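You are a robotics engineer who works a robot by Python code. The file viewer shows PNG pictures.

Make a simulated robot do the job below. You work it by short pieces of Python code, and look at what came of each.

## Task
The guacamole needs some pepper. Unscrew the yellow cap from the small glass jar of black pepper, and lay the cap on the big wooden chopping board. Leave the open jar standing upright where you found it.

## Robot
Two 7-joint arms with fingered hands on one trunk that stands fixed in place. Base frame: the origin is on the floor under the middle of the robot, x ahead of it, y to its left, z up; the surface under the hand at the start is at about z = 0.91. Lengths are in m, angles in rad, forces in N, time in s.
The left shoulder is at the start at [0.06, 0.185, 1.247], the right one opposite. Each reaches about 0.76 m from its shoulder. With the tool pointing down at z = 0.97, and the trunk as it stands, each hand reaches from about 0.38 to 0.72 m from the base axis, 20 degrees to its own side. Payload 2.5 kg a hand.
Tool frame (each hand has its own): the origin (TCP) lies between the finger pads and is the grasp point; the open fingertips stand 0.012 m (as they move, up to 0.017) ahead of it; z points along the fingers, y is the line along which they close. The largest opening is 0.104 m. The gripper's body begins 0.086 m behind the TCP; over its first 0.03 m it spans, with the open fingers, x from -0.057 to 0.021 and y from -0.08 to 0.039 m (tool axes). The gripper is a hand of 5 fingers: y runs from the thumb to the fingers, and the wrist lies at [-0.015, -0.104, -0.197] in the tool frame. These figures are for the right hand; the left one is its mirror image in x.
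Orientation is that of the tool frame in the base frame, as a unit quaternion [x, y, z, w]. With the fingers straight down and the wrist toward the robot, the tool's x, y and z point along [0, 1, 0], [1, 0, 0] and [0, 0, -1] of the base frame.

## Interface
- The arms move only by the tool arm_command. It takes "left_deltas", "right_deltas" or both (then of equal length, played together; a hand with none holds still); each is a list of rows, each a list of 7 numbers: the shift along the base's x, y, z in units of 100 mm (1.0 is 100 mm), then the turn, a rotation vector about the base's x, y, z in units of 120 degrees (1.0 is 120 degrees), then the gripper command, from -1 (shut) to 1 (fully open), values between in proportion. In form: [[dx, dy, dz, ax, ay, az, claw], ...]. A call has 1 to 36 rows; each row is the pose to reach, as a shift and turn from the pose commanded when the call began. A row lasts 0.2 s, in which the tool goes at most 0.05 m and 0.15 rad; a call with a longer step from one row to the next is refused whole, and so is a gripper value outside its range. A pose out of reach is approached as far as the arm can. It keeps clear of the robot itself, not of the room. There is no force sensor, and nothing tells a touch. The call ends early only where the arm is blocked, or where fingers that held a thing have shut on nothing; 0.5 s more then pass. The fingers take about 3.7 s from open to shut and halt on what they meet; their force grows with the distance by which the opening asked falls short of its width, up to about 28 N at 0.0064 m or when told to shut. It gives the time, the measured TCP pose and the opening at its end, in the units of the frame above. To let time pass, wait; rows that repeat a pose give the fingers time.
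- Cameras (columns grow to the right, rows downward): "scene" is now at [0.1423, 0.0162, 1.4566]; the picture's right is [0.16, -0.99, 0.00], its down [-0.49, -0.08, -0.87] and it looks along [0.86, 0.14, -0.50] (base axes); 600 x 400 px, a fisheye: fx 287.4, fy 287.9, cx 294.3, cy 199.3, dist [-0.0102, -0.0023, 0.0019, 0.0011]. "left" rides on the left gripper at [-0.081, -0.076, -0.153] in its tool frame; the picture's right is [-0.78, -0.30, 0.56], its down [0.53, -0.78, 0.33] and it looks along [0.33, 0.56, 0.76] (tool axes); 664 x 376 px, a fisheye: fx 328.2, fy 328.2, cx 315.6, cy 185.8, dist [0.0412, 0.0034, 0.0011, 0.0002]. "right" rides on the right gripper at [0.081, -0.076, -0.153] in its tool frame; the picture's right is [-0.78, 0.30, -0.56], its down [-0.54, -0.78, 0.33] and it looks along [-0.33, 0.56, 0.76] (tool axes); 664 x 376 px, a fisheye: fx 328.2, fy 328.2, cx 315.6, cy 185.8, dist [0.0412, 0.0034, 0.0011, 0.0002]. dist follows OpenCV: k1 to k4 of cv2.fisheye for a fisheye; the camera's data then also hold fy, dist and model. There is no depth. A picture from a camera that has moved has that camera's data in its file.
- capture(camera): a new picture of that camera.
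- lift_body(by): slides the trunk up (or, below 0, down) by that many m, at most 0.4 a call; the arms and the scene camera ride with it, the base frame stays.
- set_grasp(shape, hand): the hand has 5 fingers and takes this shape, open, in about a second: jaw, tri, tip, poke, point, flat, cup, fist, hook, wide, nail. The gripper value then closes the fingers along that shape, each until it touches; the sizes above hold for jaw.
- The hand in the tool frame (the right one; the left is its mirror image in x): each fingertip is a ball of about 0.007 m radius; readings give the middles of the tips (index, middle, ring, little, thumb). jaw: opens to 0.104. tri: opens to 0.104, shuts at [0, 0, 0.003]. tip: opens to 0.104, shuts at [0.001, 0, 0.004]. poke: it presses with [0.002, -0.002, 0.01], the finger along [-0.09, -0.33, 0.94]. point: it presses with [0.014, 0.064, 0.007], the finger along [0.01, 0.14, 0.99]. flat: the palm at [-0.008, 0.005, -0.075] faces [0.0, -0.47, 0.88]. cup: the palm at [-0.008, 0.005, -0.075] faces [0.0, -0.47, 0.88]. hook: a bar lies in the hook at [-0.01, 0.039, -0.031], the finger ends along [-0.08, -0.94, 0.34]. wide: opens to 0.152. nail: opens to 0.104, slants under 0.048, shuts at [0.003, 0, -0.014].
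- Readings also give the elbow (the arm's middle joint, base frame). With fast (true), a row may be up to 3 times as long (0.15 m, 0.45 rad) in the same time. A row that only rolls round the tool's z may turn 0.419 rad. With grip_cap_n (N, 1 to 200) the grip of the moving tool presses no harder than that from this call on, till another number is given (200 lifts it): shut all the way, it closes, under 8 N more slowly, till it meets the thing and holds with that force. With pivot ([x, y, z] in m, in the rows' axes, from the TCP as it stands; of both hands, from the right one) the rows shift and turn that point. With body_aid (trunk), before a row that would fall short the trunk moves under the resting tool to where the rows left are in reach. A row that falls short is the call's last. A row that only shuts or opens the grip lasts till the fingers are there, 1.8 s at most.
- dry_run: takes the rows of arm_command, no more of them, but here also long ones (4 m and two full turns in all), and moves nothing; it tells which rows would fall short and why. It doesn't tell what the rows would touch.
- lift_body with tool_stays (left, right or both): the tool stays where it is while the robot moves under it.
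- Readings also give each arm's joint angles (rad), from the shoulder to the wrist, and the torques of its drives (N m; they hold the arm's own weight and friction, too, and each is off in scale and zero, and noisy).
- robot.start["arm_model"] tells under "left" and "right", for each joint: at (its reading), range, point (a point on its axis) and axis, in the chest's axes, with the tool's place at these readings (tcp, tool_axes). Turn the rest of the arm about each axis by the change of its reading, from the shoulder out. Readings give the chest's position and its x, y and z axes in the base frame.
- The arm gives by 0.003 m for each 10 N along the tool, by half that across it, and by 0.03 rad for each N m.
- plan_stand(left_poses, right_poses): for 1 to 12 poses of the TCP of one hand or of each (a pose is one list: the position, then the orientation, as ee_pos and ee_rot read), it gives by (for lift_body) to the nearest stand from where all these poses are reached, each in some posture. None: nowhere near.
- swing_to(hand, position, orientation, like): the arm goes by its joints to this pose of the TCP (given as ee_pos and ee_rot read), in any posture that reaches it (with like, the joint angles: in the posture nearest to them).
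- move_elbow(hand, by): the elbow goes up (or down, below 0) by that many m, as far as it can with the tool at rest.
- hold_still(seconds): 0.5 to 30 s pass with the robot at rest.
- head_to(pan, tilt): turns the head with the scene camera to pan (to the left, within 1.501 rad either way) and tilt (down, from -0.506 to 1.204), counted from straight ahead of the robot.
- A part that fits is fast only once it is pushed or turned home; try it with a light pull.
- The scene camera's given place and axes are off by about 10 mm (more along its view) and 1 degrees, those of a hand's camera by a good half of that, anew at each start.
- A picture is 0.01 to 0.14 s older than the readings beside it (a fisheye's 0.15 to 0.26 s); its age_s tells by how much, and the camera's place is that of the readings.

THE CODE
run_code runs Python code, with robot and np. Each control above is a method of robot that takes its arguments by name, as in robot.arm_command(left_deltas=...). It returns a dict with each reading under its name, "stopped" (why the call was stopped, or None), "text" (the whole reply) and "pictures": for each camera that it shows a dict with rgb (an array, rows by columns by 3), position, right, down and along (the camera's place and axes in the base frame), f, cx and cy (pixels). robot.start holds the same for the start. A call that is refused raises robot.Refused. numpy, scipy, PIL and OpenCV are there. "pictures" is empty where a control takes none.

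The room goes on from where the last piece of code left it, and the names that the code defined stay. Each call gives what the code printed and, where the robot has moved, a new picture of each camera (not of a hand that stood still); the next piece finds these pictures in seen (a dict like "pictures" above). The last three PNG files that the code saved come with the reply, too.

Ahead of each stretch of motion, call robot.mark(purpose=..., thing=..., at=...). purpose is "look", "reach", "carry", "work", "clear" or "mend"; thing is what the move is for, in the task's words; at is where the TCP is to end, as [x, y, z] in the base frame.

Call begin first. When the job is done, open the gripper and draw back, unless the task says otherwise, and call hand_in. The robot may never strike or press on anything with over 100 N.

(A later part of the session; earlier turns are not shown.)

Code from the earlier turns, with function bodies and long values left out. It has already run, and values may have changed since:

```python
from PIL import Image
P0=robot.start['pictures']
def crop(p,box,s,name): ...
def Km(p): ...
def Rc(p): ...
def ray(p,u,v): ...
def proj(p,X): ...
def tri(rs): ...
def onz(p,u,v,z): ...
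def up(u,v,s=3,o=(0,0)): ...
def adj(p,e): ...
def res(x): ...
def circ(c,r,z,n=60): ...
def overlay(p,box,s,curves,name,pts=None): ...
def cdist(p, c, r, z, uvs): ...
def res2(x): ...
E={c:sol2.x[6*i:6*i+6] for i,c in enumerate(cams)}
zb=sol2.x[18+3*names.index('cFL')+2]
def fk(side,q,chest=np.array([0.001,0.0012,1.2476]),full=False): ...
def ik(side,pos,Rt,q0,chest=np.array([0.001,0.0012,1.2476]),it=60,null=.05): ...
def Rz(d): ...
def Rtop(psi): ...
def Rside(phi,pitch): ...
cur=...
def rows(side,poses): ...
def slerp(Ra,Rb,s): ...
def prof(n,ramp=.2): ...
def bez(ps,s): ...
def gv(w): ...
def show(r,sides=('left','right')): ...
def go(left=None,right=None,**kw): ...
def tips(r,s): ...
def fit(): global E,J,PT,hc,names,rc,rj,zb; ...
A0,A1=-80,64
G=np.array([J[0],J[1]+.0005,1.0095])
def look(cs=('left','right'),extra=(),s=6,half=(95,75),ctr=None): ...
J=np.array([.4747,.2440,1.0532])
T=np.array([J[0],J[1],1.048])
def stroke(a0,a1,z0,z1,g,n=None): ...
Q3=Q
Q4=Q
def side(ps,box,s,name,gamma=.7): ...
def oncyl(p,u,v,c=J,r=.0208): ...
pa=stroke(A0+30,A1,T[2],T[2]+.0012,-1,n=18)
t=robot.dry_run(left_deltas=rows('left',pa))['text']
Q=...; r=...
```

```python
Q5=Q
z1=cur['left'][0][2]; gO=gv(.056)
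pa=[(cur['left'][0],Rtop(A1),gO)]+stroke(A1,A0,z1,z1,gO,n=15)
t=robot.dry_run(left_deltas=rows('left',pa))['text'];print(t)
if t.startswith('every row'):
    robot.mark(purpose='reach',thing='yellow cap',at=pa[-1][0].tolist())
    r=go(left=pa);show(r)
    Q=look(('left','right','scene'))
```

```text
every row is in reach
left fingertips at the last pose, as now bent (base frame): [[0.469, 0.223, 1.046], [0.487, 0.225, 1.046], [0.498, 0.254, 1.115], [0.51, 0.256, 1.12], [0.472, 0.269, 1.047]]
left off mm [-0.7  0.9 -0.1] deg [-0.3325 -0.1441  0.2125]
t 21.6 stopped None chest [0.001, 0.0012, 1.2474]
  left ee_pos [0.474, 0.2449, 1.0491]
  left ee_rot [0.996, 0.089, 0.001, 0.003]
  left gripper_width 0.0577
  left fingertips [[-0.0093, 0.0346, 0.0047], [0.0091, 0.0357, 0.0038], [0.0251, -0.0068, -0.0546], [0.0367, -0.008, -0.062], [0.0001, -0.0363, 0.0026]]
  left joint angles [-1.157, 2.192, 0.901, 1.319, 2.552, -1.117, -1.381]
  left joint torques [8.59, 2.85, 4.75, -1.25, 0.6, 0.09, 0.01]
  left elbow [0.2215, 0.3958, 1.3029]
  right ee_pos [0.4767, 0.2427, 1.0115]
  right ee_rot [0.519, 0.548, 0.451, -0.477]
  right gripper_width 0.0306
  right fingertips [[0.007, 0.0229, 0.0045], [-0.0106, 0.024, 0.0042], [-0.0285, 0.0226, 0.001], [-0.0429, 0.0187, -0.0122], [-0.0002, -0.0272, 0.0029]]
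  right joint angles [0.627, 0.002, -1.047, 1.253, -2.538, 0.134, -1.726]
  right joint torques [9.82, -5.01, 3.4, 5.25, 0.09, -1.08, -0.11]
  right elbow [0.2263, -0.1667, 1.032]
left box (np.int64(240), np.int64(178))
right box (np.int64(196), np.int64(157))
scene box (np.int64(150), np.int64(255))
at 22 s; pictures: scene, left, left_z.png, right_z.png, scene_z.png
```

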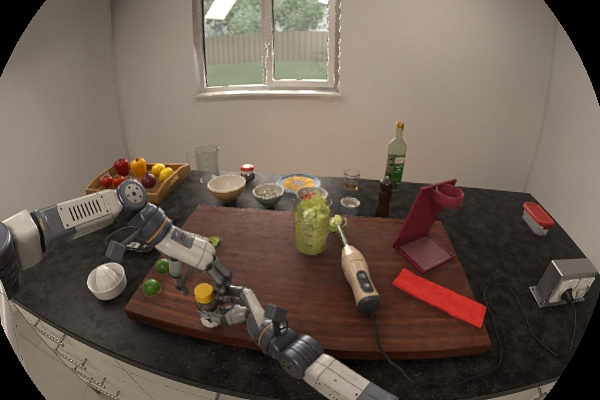

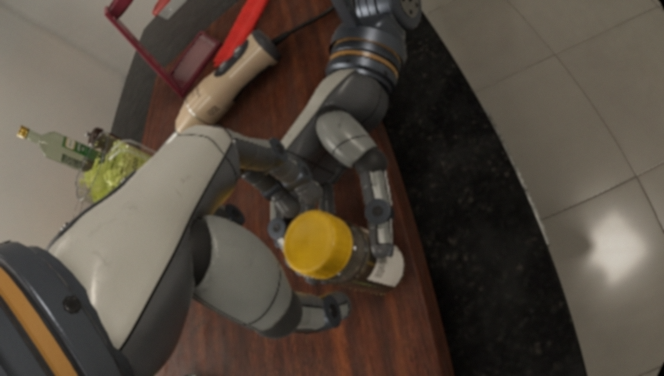

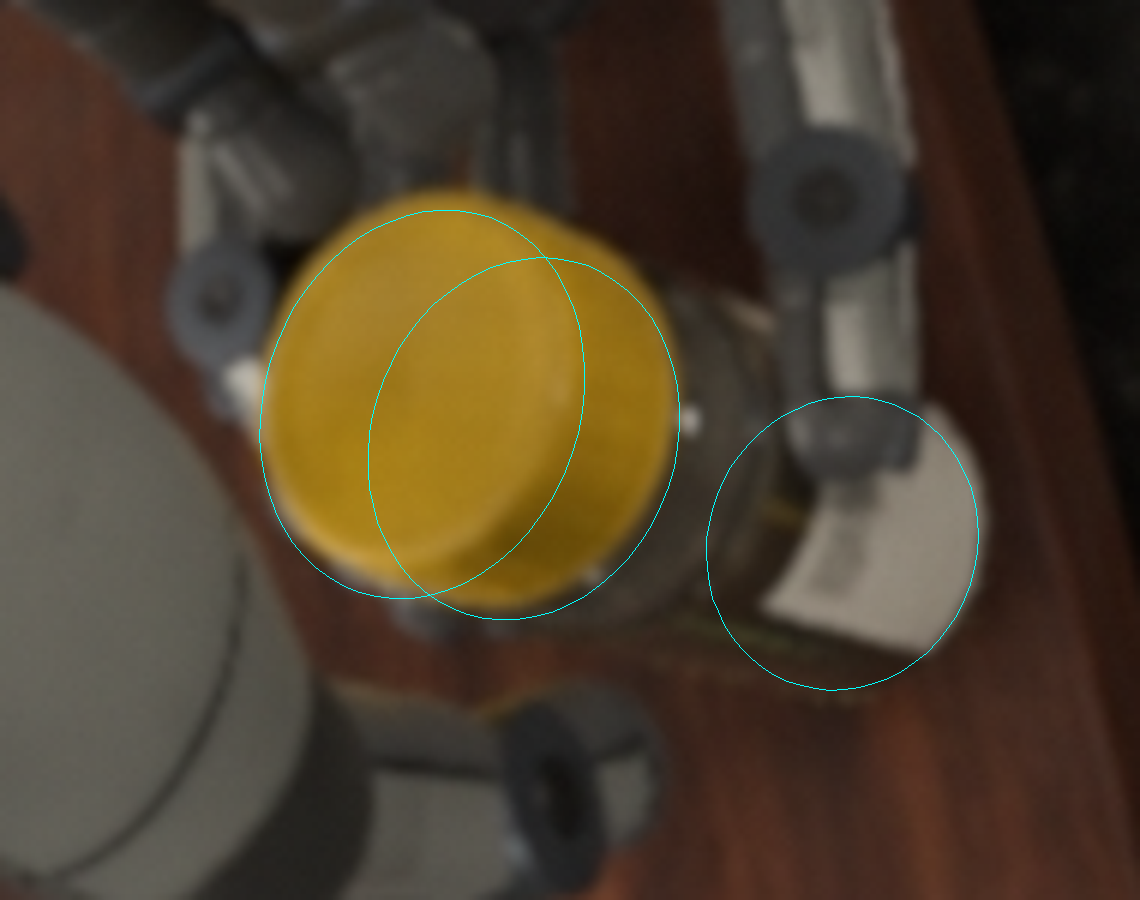

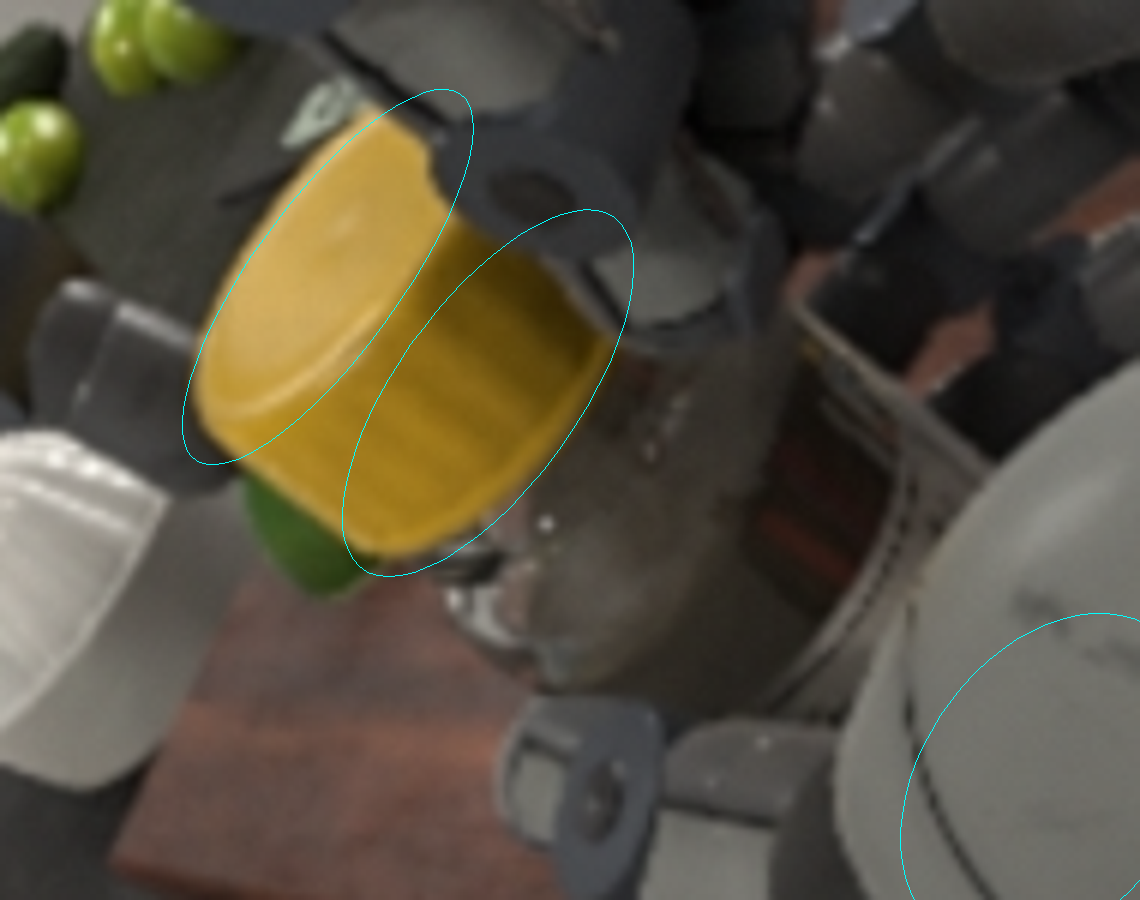

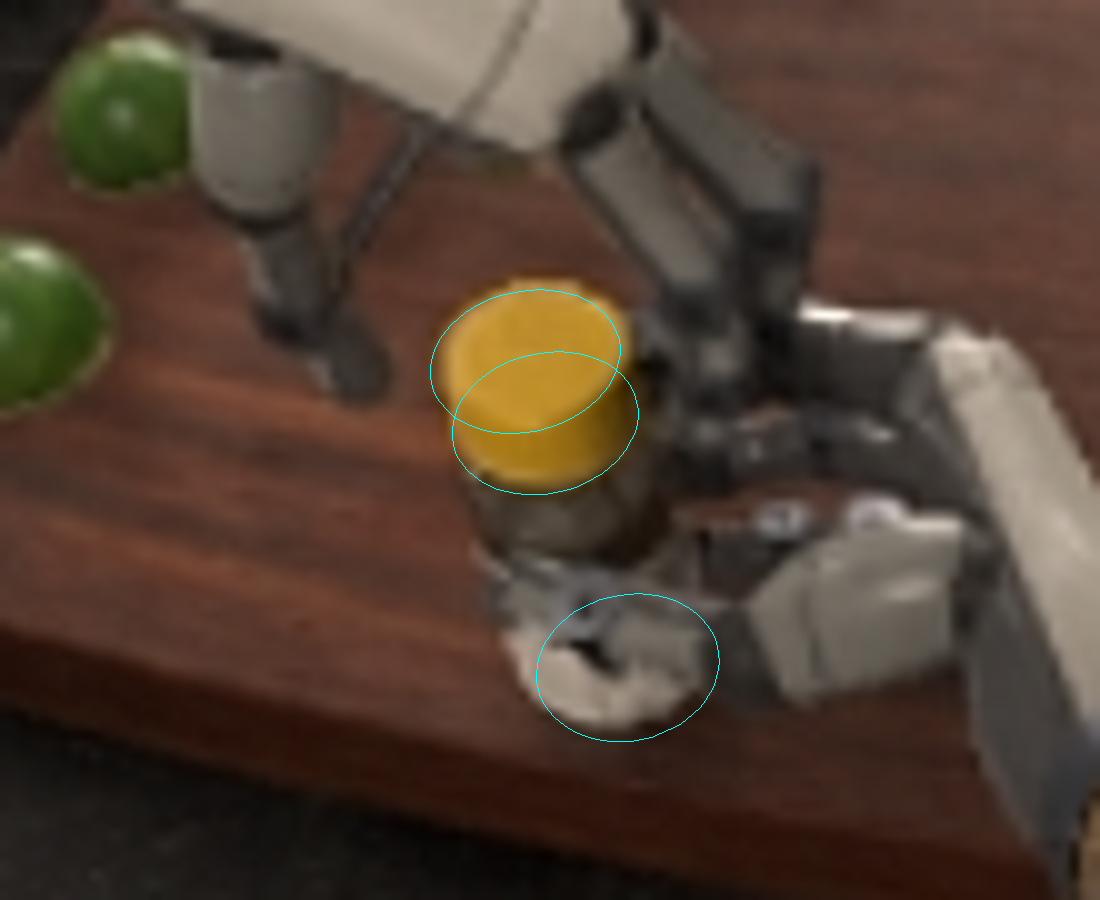

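```python
Q6=Q
T=np.array([.4758,.2429,1.0495])
pa=[(T,Rtop(A0),gv(.05)),(T,Rtop(A0),-1)]+stroke(A0,A1,T[2],T[2]+.002,-1,n=20)
t=robot.dry_run(left_deltas=rows('left',pa))['text'];print(t)
if t.startswith('every row'):
    robot.mark(purpose='work',thing='yellow cap',at=pa[-1][0].tolist())
    r=go(left=pa,grip_cap_n=18);show(r)
    Q=look(('left','right','scene'))
```

```text
every row is in reach
left fingertips at the last pose, as now bent (base frame): [[0.499, 0.271, 1.048], [0.484, 0.28, 1.048], [0.45, 0.248, 1.107], [0.439, 0.253, 1.114], [0.46, 0.211, 1.049]]
left off mm [0.5 0.2 0.6] deg [-0.0515 -0.2232  0.1224]
t 27.6 stopped None chest [0.0009, 0.0011, 1.2477]
  left ee_pos [0.4763, 0.2431, 1.0521]
  left ee_rot [0.224, 0.975, 0.0, 0.002]
  left gripper_width 0.0305
  left fingertips [[-0.0081, 0.0216, 0.0038], [0.0096, 0.0218, 0.0023], [0.0253, -0.0032, -0.0656], [0.0363, -0.0057, -0.0708], [-0.0002, -0.0237, 0.0031]]
  left joint angles [-0.962, 2.539, 0.754, 1.82, 1.415, -1.408, 2.215]
  left joint torques [9.38, 1.93, 3.37, -1.97, -1.0, -0.45, 0.05]
  left elbow [0.2586, 0.3273, 1.3658]
  right ee_pos [0.4769, 0.243, 1.0116]
  right ee_rot [0.519, 0.548, 0.45, -0.477]
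  right gripper_width 0.0306
  right fingertips [[0.0049, 0.0237, 0.0045], [-0.0106, 0.024, 0.0042], [-0.0286, 0.023, 0.0004], [-0.0429, 0.0187, -0.0122], [-0.0003, -0.0259, 0.0034]]
  right joint angles [0.627, 0.0, -1.049, 1.25, -2.536, 0.136, -1.726]
  right joint torques [8.31, -4.47, 2.85, 5.41, -0.15, -0.76, -0.11]
  right elbow [0.2261, -0.1673, 1.0365]
left box (np.int64(243), np.int64(181))
right box (np.int64(196), np.int64(157))
scene box (np.int64(150), np.int64(255))
at 28 s; pictures: scene, left, left_z.png, right_z.png, scene_z.png
```

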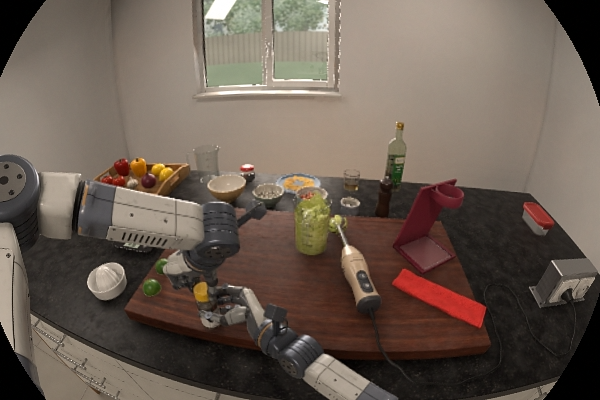

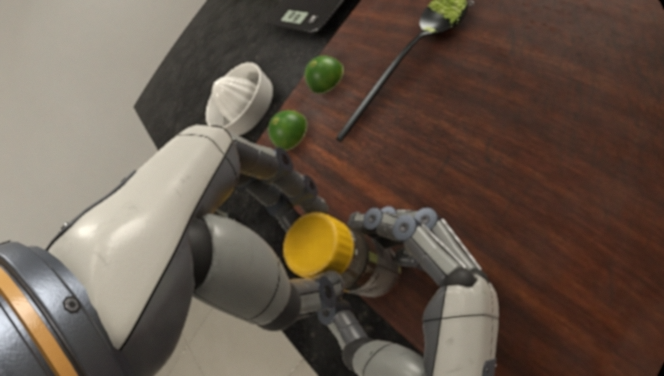

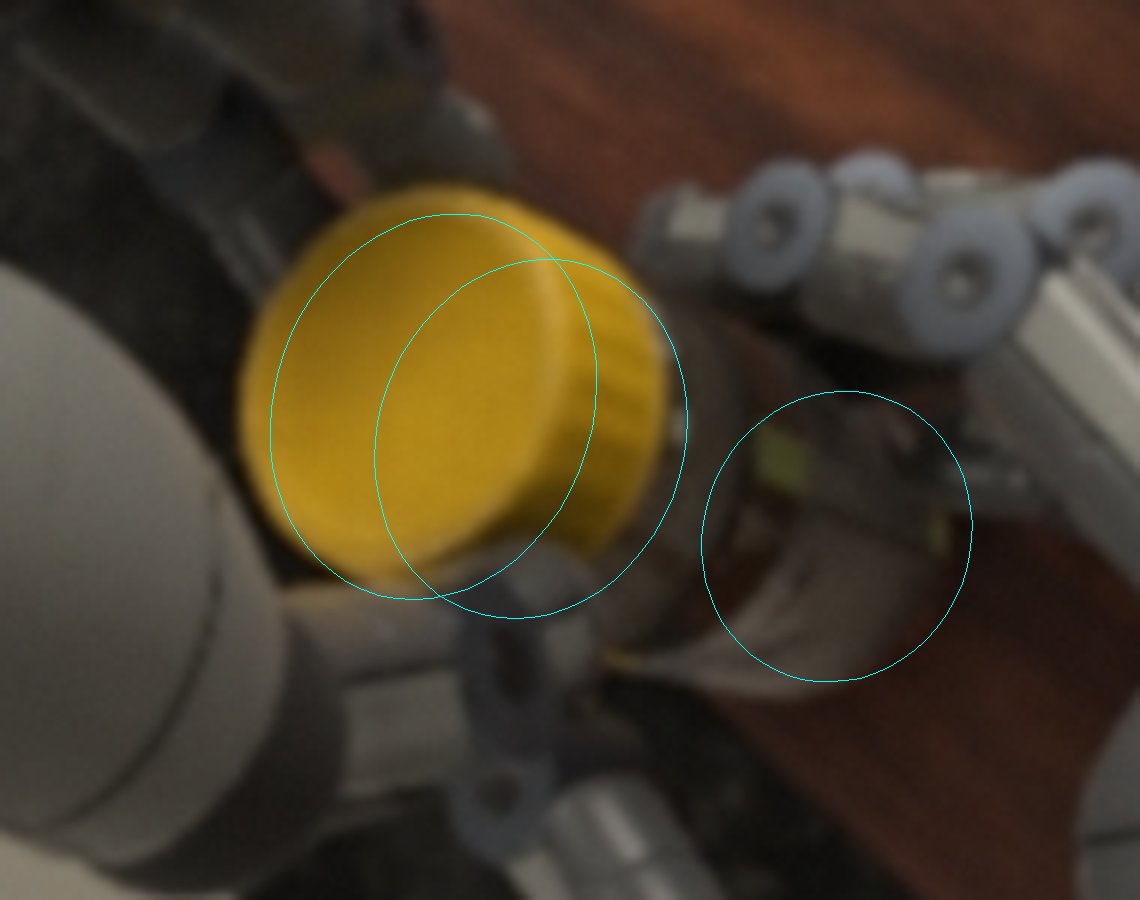

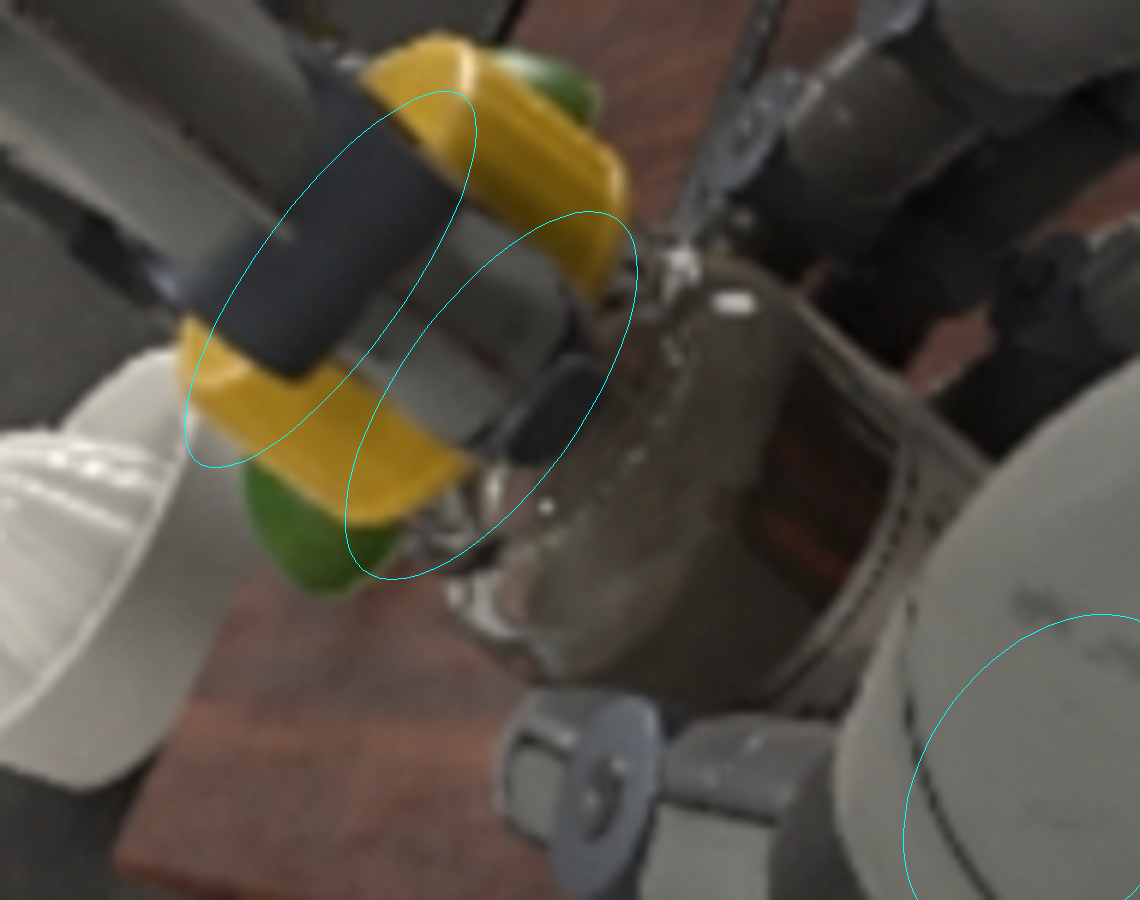

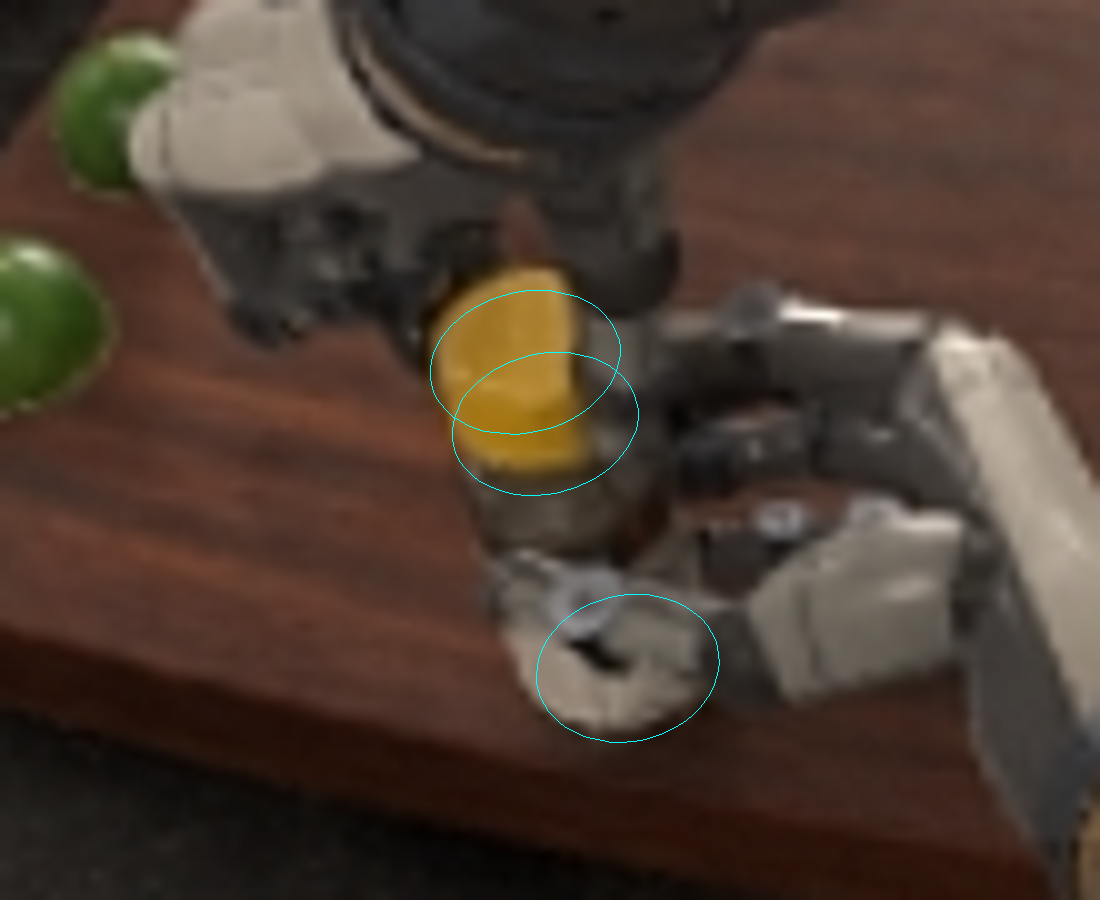

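```python
Q7=Q
p=cur['left'][0]
pa=[(p+[0,0,h],Rtop(A1),-1) for h in (.002,.004)]
robot.mark(purpose='work',thing='yellow cap',at=pa[-1][0].tolist())
r=go(left=pa);show(r)
Q=look(('left','right','scene'))
side([Q7['right'],Q['right']],(200,140,360,300),6,'a.png')
side([Q7['left'],Q['left']],(260,190,420,320),6,'b.png')
side([Q3['scene'],Q7['scene'],Q['scene']],(180,270,235,335),11,'c.png')
```

```text
left off mm [0.2 1.2 0. ] deg [-0.189  -0.3092 -0.1267]
t 28.4 stopped None chest [0.001, 0.0013, 1.2477]
  left ee_pos [0.476, 0.2441, 1.0555]
  left ee_rot [0.226, 0.974, -0.001, 0.003]
  left gripper_width 0.0306
  left fingertips [[-0.0081, 0.0216, 0.0038], [0.0096, 0.0218, 0.0023], [0.0253, -0.0032, -0.0656], [0.0363, -0.0057, -0.0708], [-0.0002, -0.0237, 0.0031]]
  left joint angles [-0.953, 2.536, 0.754, 1.82, 1.419, -1.412, 2.206]
  left joint torques [9.49, 1.48, 3.17, -2.16, -1.02, -0.69, 0.03]
  left elbow [0.253, 0.3279, 1.3693]
  right ee_pos [0.4761, 0.2429, 1.0099]
  right ee_rot [0.519, 0.548, 0.45, -0.477]
  right gripper_width 0.0303
  right fingertips [[0.0049, 0.0237, 0.0045], [-0.0106, 0.024, 0.0042], [-0.0286, 0.023, 0.0004], [-0.0429, 0.0187, -0.0122], [-0.0003, -0.0259, 0.0034]]
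  right joint angles [0.627, 0.0, -1.049, 1.25, -2.536, 0.136, -1.726]
  right joint torques [8.46, -5.22, 3.4, 4.7, -0.16, -0.87, -0.13]
  right elbow [0.2237, -0.1672, 1.0352]
left box (np.int64(245), np.int64(181))
right box (np.int64(198), np.int64(156))
scene box (np.int64(150), np.int64(255))
at 28 s; pictures: scene, left, a.png, b.png, c.png
```

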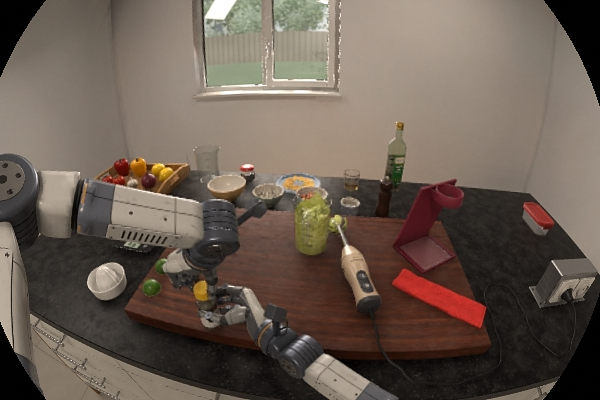

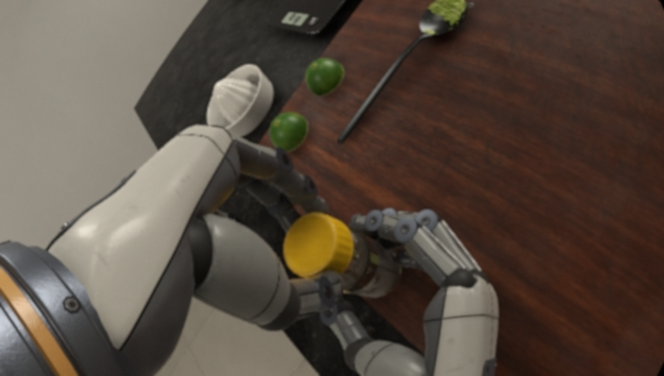

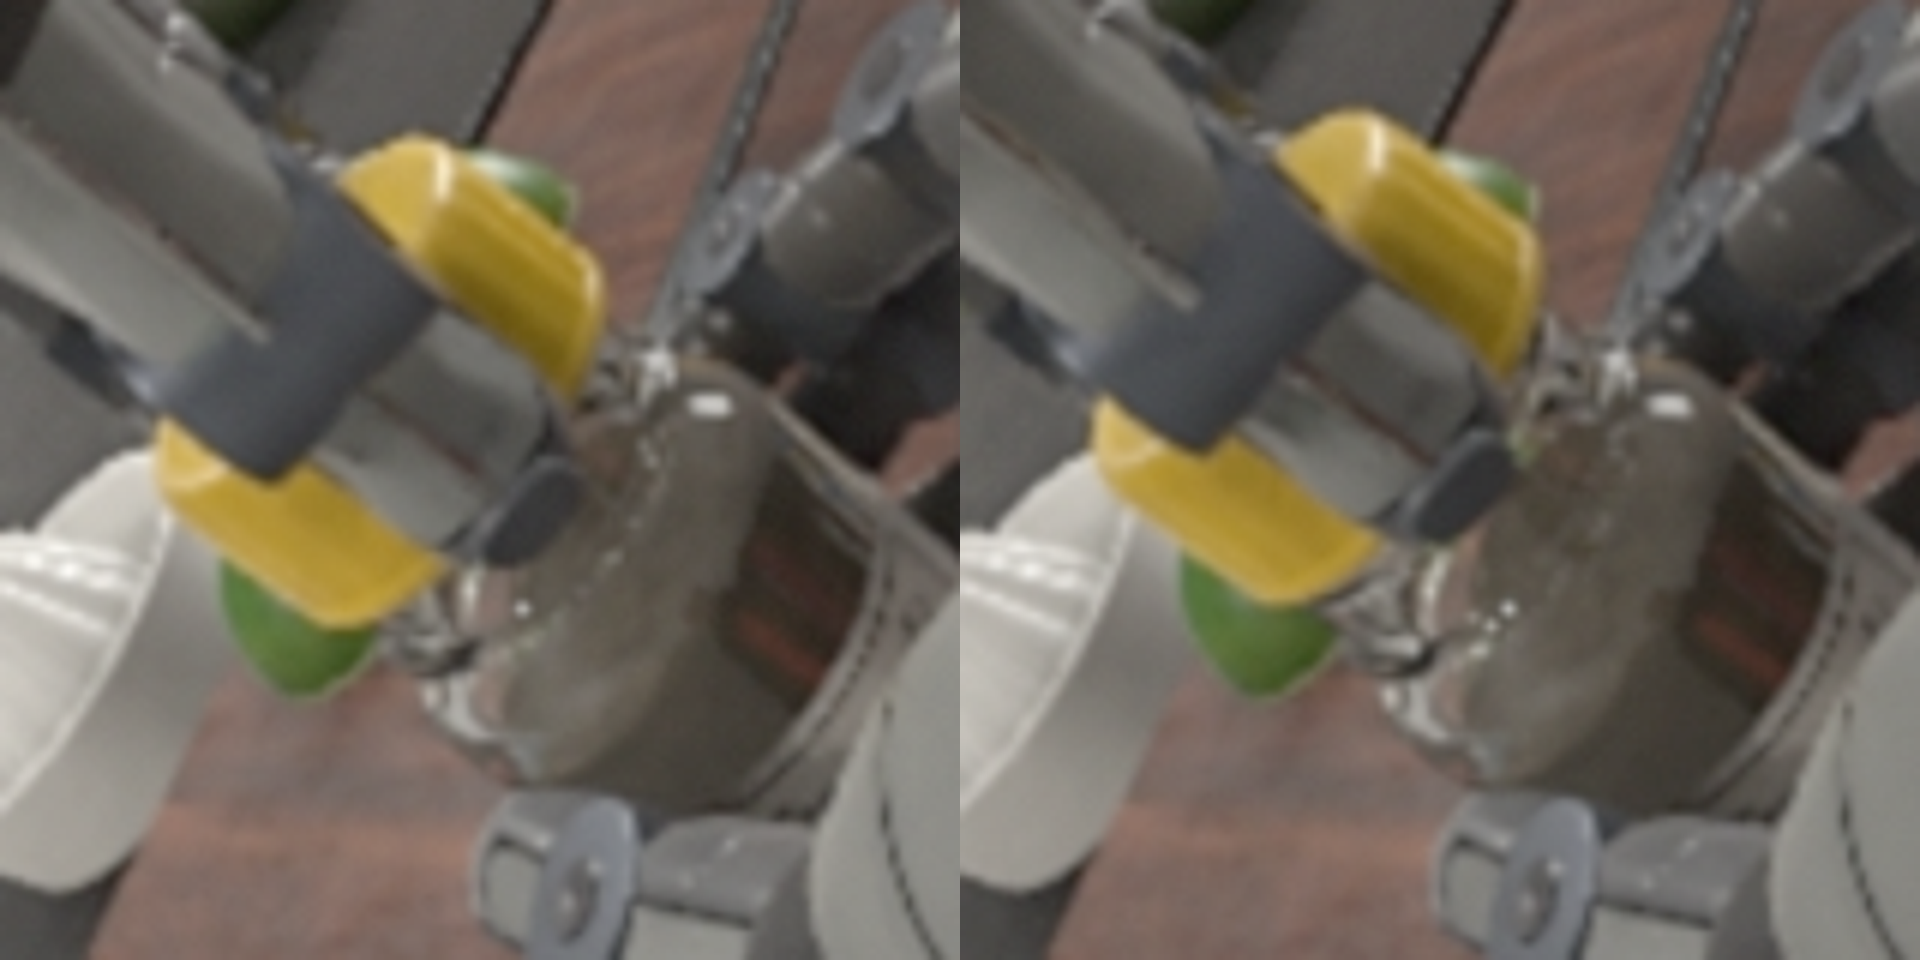

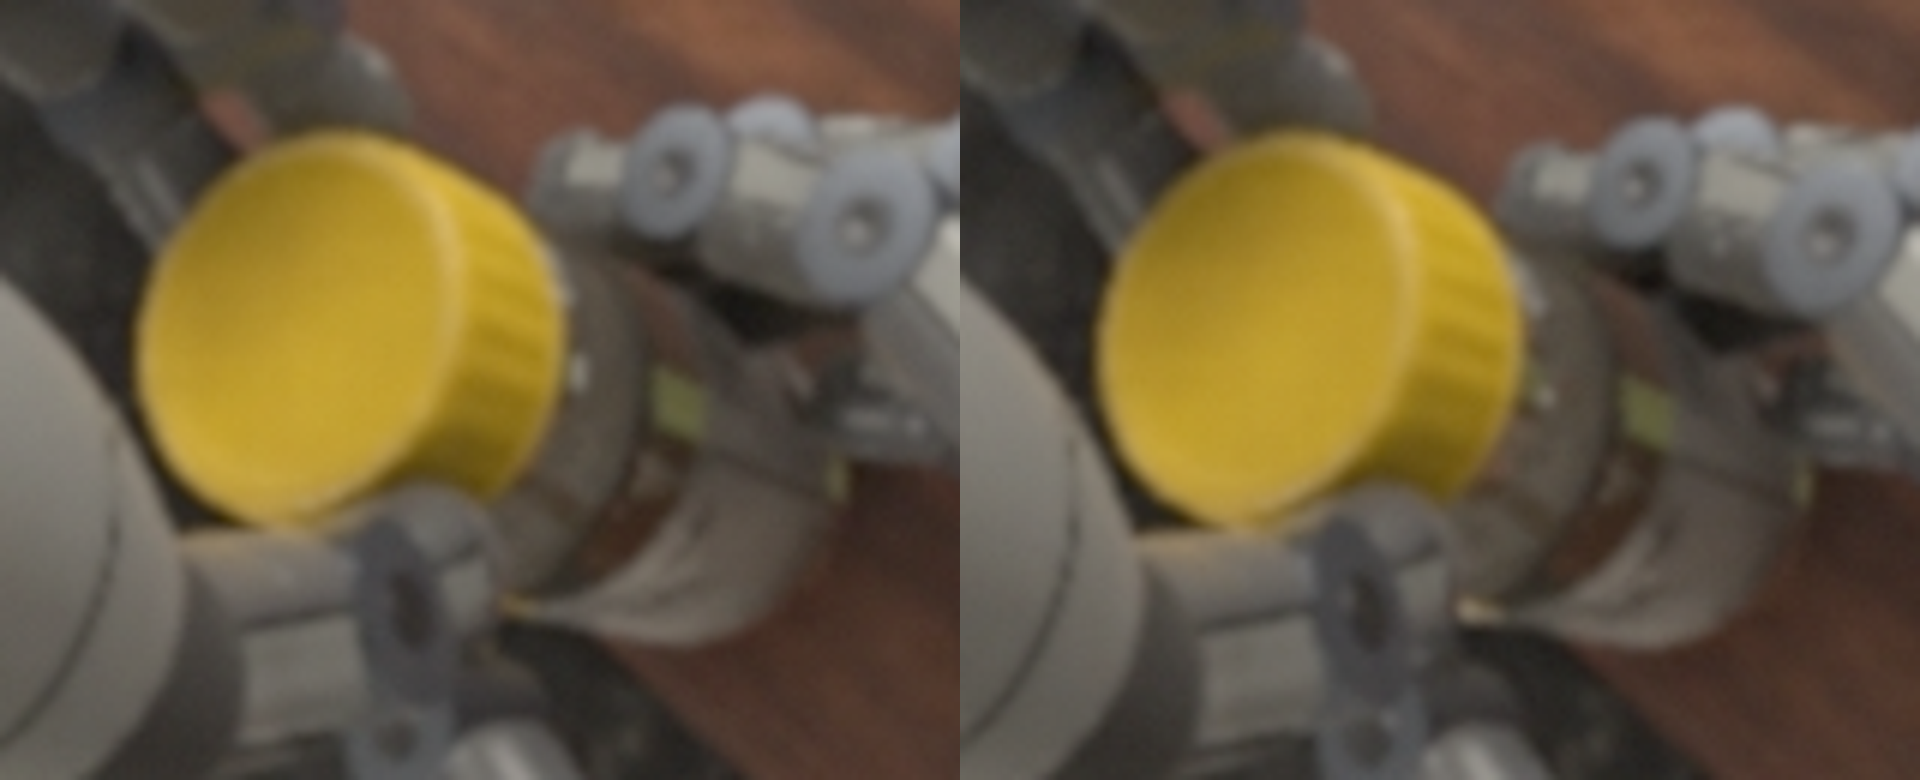

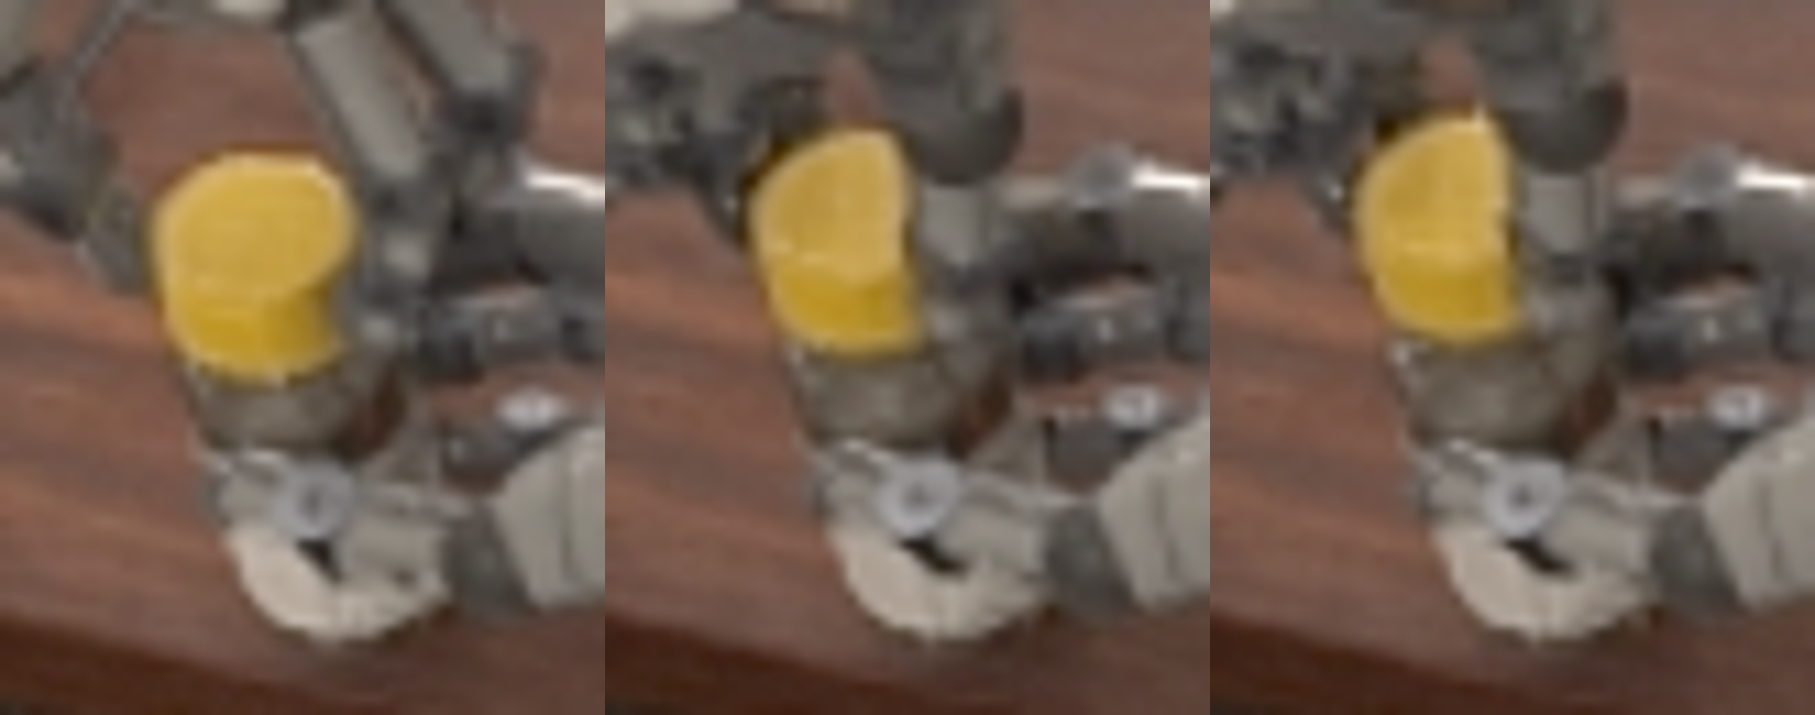

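```python
Q8=Q
p=cur['left'][0].copy()
D=np.array([.502,.325,.9655]); AD=-25
up_=[(p+[0,0,h],Rtop(A1),-1) for h in (.004,.01,.018,.028)]
a=up_[-1][0]; b=D+[0,0,.025]
car=[]
for s in prof(16,.2):
    car.append((bez([a,a+[0,.01,.035],[D[0],D[1]+.005,1.13],[D[0],D[1],1.07],b],s),Rtop(A1+(AD-A1)*min(1,s*1.15)),-1))
for q_ in car: print(q_[0])
print(robot.dry_run(left_deltas=rows('left',up_+car+[(D+[0,0,.012],Rtop(AD),-1),(D-[0,0,.003],Rtop(AD),-1)]))['text'])
q=r['left_joint angles']
for pp,Rm,g in car[::3]+[(D,Rtop(AD),-1)]:
    q,e,pts=ik('left',pp,Rm,q);print(q.round(2),round(e,4),pts[3].round(2))
```

```text
[0.4758 0.2434 1.0852]
[0.4762 0.2457 1.09  ]
[0.4774 0.2514 1.0969]
[0.4801 0.261  1.1037]
[0.4834 0.272  1.1076]
[0.487  0.2833 1.1086]
[0.4905 0.2941 1.1062]
[0.4938 0.3037 1.1005]
[0.4966 0.3117 1.0914]
[0.4988 0.3177 1.079 ]
[0.5004 0.3218 1.0634]
[0.5014 0.324  1.0448]
[0.5019 0.3249 1.0237]
[0.502  0.325  1.0057]
[0.502  0.325  0.9944]
[0.502  0.325  0.9905]
every row is in reach
left fingertips at the last pose, as now bent (base frame): [[0.519, 0.309, 0.959], [0.526, 0.326, 0.96], [0.509, 0.35, 1.029], [0.512, 0.362, 1.034], [0.48, 0.336, 0.96]]
[-0.89  2.52  0.79  1.82  1.46 -1.46  2.13] 0.0 [0.25 0.33 1.38]
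[-0.76  2.38  0.71  1.91  1.37 -1.29  1.81] 0.0 [0.21 0.36 1.38]
[-0.64  2.18  0.58  1.89  1.35 -1.    1.26] 0.0 [0.17 0.4  1.37]
[-0.65  2.07  0.47  1.76  1.59 -0.69  0.54] 0.0 [0.16 0.42 1.35]
[-0.9   2.04  0.53  1.56  2.11 -0.55 -0.35] 0.0 [0.17 0.42 1.32]
[-0.99  2.07  0.52  1.54  2.16 -0.44 -0.41] 0.0 [0.19 0.42 1.31]
[-1.08  2.08  0.53  1.52  2.21 -0.38 -0.46] 0.0 [0.19 0.42 1.3 ]
at 28 s; pictures: scene
```

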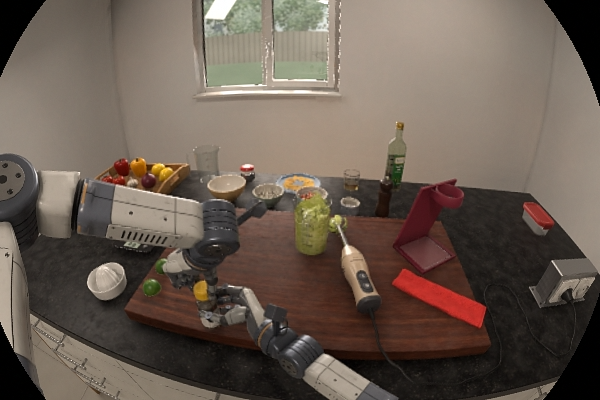

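```python
b=D+[0,0,.015]
car=[(bez([a,a+[0,.01,.022],[D[0],D[1]+.005,1.115],[D[0],D[1],1.06],b],s),Rtop(A1+(AD-A1)*min(1,s*1.15)),-1) for s in prof(16,.2)]
assert robot.dry_run(left_deltas=rows('left',up_+car))['text'].startswith('every row')
robot.mark(purpose='carry',thing='yellow cap',at=D.tolist())
r=go(left=up_+car);show(r)
Q=look(('left','right','scene'),extra=[circ(b,rc,b[2]+.005),circ(b,rc,b[2]-.0135),circ(b,rc,zb)],ctr=b)
```

```text
left off mm [0.1 1.6 2.6] deg [ 0.1231 -0.1933  0.0918]
t 32.9 stopped None chest [0.0008, 0.0012, 1.2474]
  left ee_pos [0.5021, 0.3266, 0.9831]
  left ee_rot [0.843, 0.538, 0.002, 0.0]
  left gripper_width 0.0305
  left fingertips [[-0.0092, 0.022, 0.0033], [0.009, 0.0213, 0.0026], [0.0253, -0.0032, -0.0656], [0.0363, -0.0057, -0.0708], [-0.0002, -0.0237, 0.0031]]
  left joint angles [-1.056, 2.047, 0.581, 1.525, 2.119, -0.449, -0.393]
  left joint torques [7.67, 4.5, 5.01, -1.6, 0.13, 0.75, -0.03]
  left elbow [0.1829, 0.4204, 1.2968]
  right ee_pos [0.4765, 0.2418, 1.0106]
  right ee_rot [0.519, 0.548, 0.45, -0.477]
  right gripper_width 0.0304
  right fingertips [[0.0055, 0.0231, 0.0036], [-0.0106, 0.024, 0.0042], [-0.0286, 0.023, 0.0004], [-0.0429, 0.0187, -0.0122], [-0.0014, -0.0267, 0.003]]
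  right joint angles [0.625, 0.0, -1.047, 1.253, -2.538, 0.136, -1.726]
  right joint torques [8.48, -4.16, 2.97, 4.73, -0.1, -0.86, -0.18]
  right elbow [0.2244, -0.1671, 1.0341]
left box (np.int64(220), np.int64(171))
right box (np.int64(189), np.int64(164))
scene box (np.int64(126), np.int64(252))
at 33 s; pictures: scene, left, left_z.png, right_z.png, scene_z.png
```

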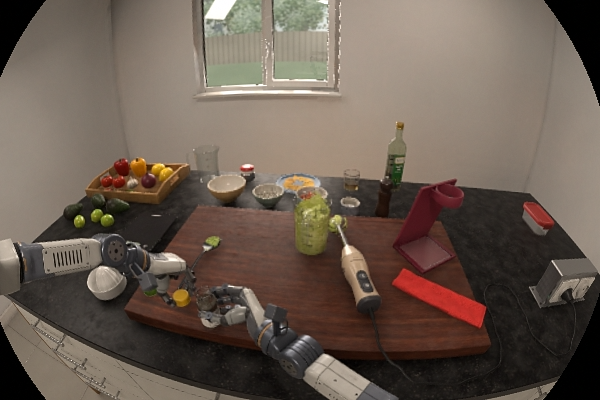

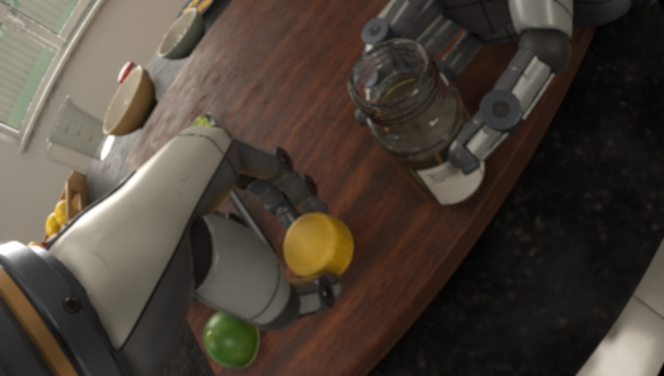

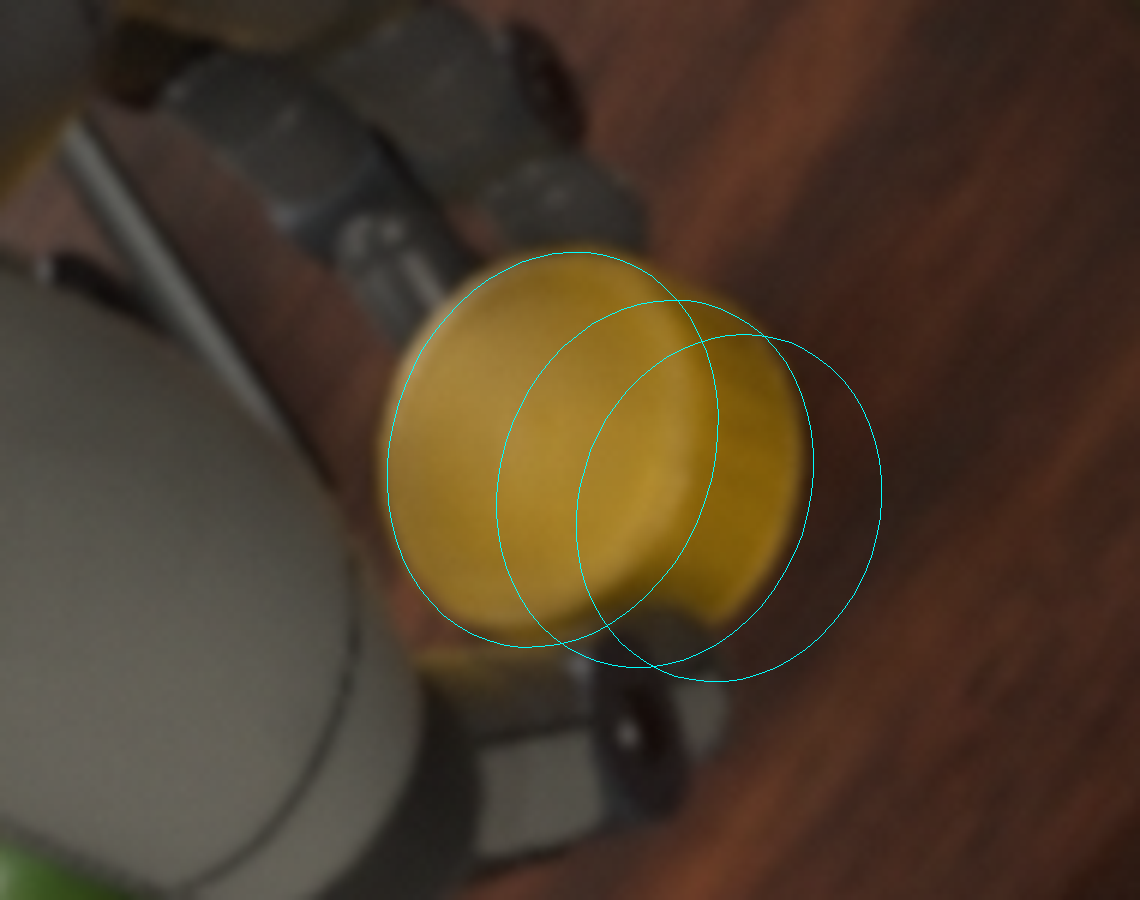

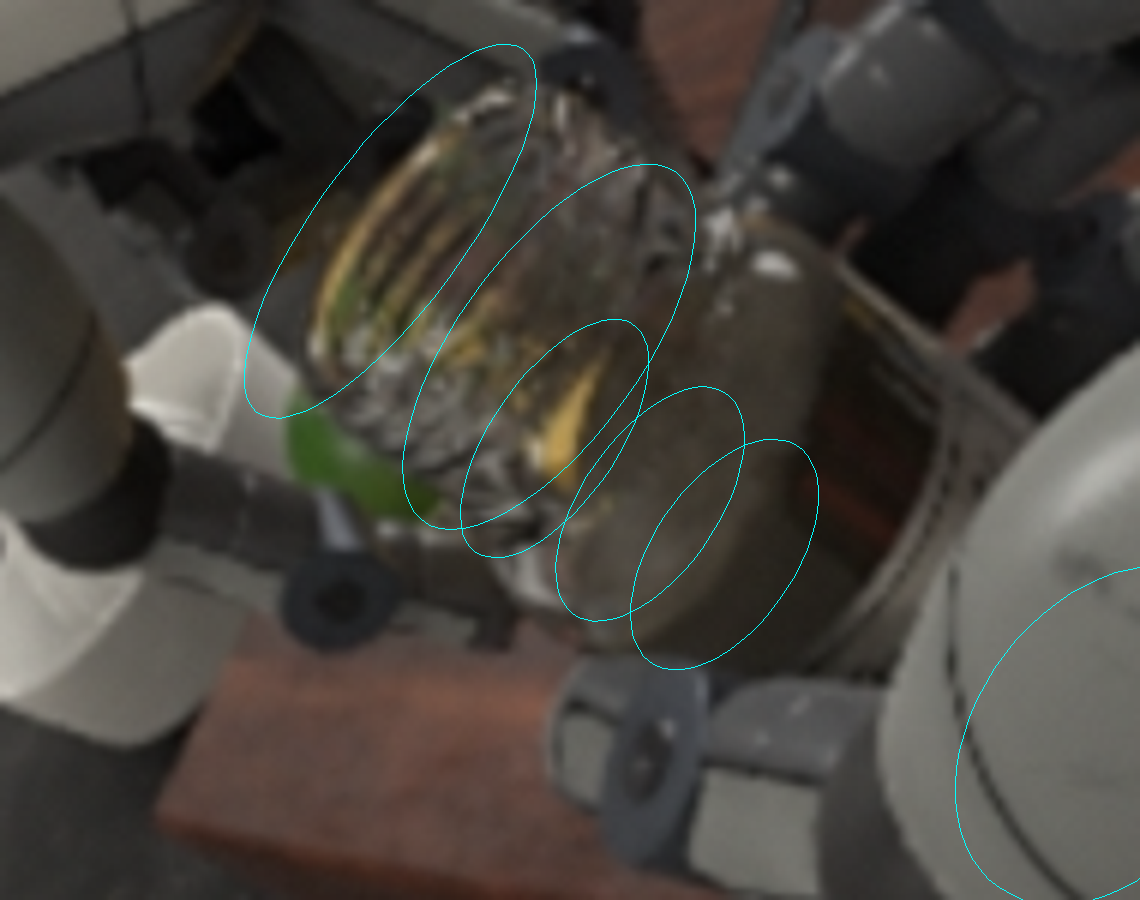

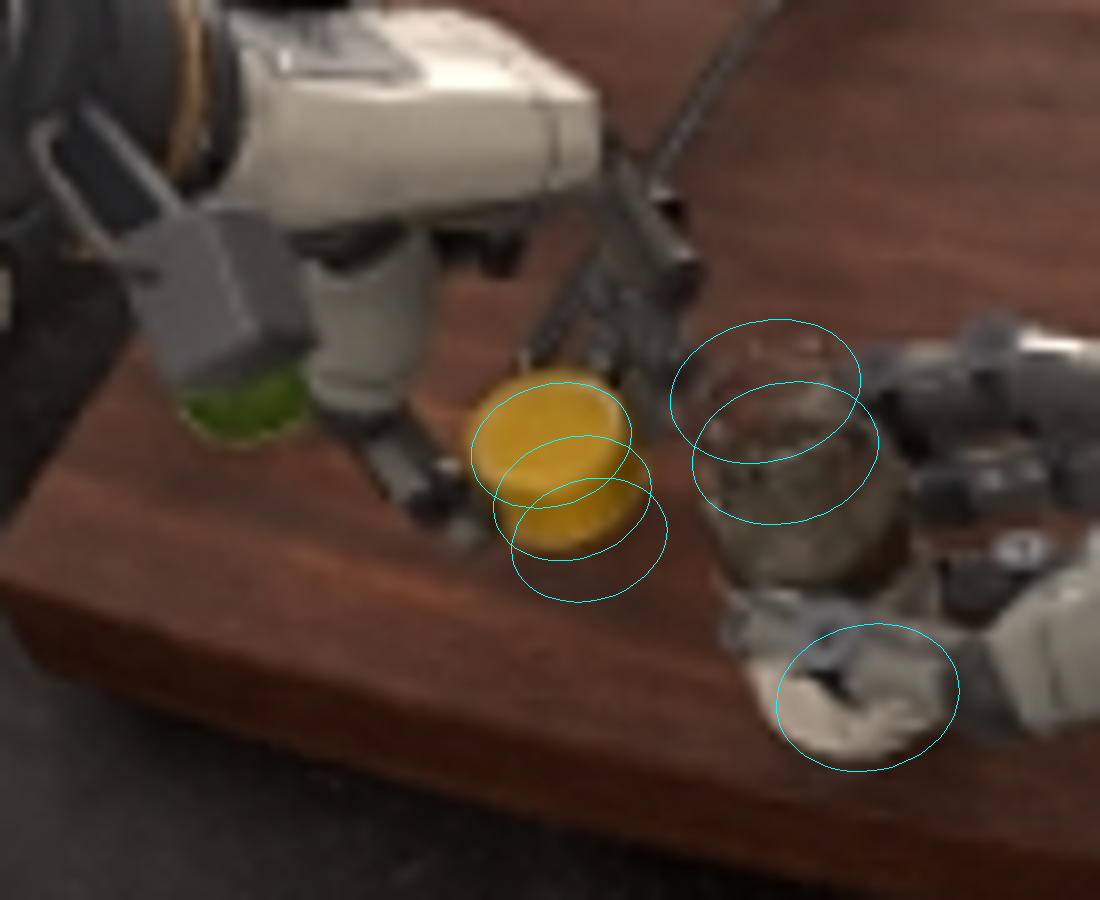

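```python
D2=np.array([D[0],D[1],.9632]); G2=G-[0,0,.001]
robot.mark(purpose='carry',thing='yellow cap',at=D2.tolist())
ss=(.35,.7,.9,1)
r=go(left=[(b+(D2-b)*s,Rtop(AD),-1) for s in ss]);show(r,['left'])
Q9=look(('left','scene'),extra=[circ(b,rc,zb+hc),circ(b,rc,zb)],ctr=D2)
```

```text
left off mm [ 0.6  1.7 -0.2] deg [ 0.1847 -0.2899  0.0918]
t 34.0 stopped None chest [0.001, 0.0012, 1.2474]
  left ee_pos [0.5026, 0.3267, 0.963]
  left ee_rot [0.843, 0.538, 0.003, 0.0]
  left gripper_width 0.0304
  left fingertips [[-0.0092, 0.022, 0.0033], [0.009, 0.0213, 0.0026], [0.0253, -0.0032, -0.0656], [0.0363, -0.0057, -0.0708], [-0.0002, -0.0237, 0.0031]]
  left joint angles [-1.098, 2.075, 0.545, 1.504, 2.206, -0.38, -0.468]
  left joint torques [7.88, 3.12, 4.58, -1.41, 0.07, 0.74, 0.01]
  left elbow [0.1899, 0.4175, 1.2969]
left box (np.int64(218), np.int64(167))
scene box (np.int64(128), np.int64(257))
at 34 s; pictures: scene, left, left_z.png, scene_z.png
```

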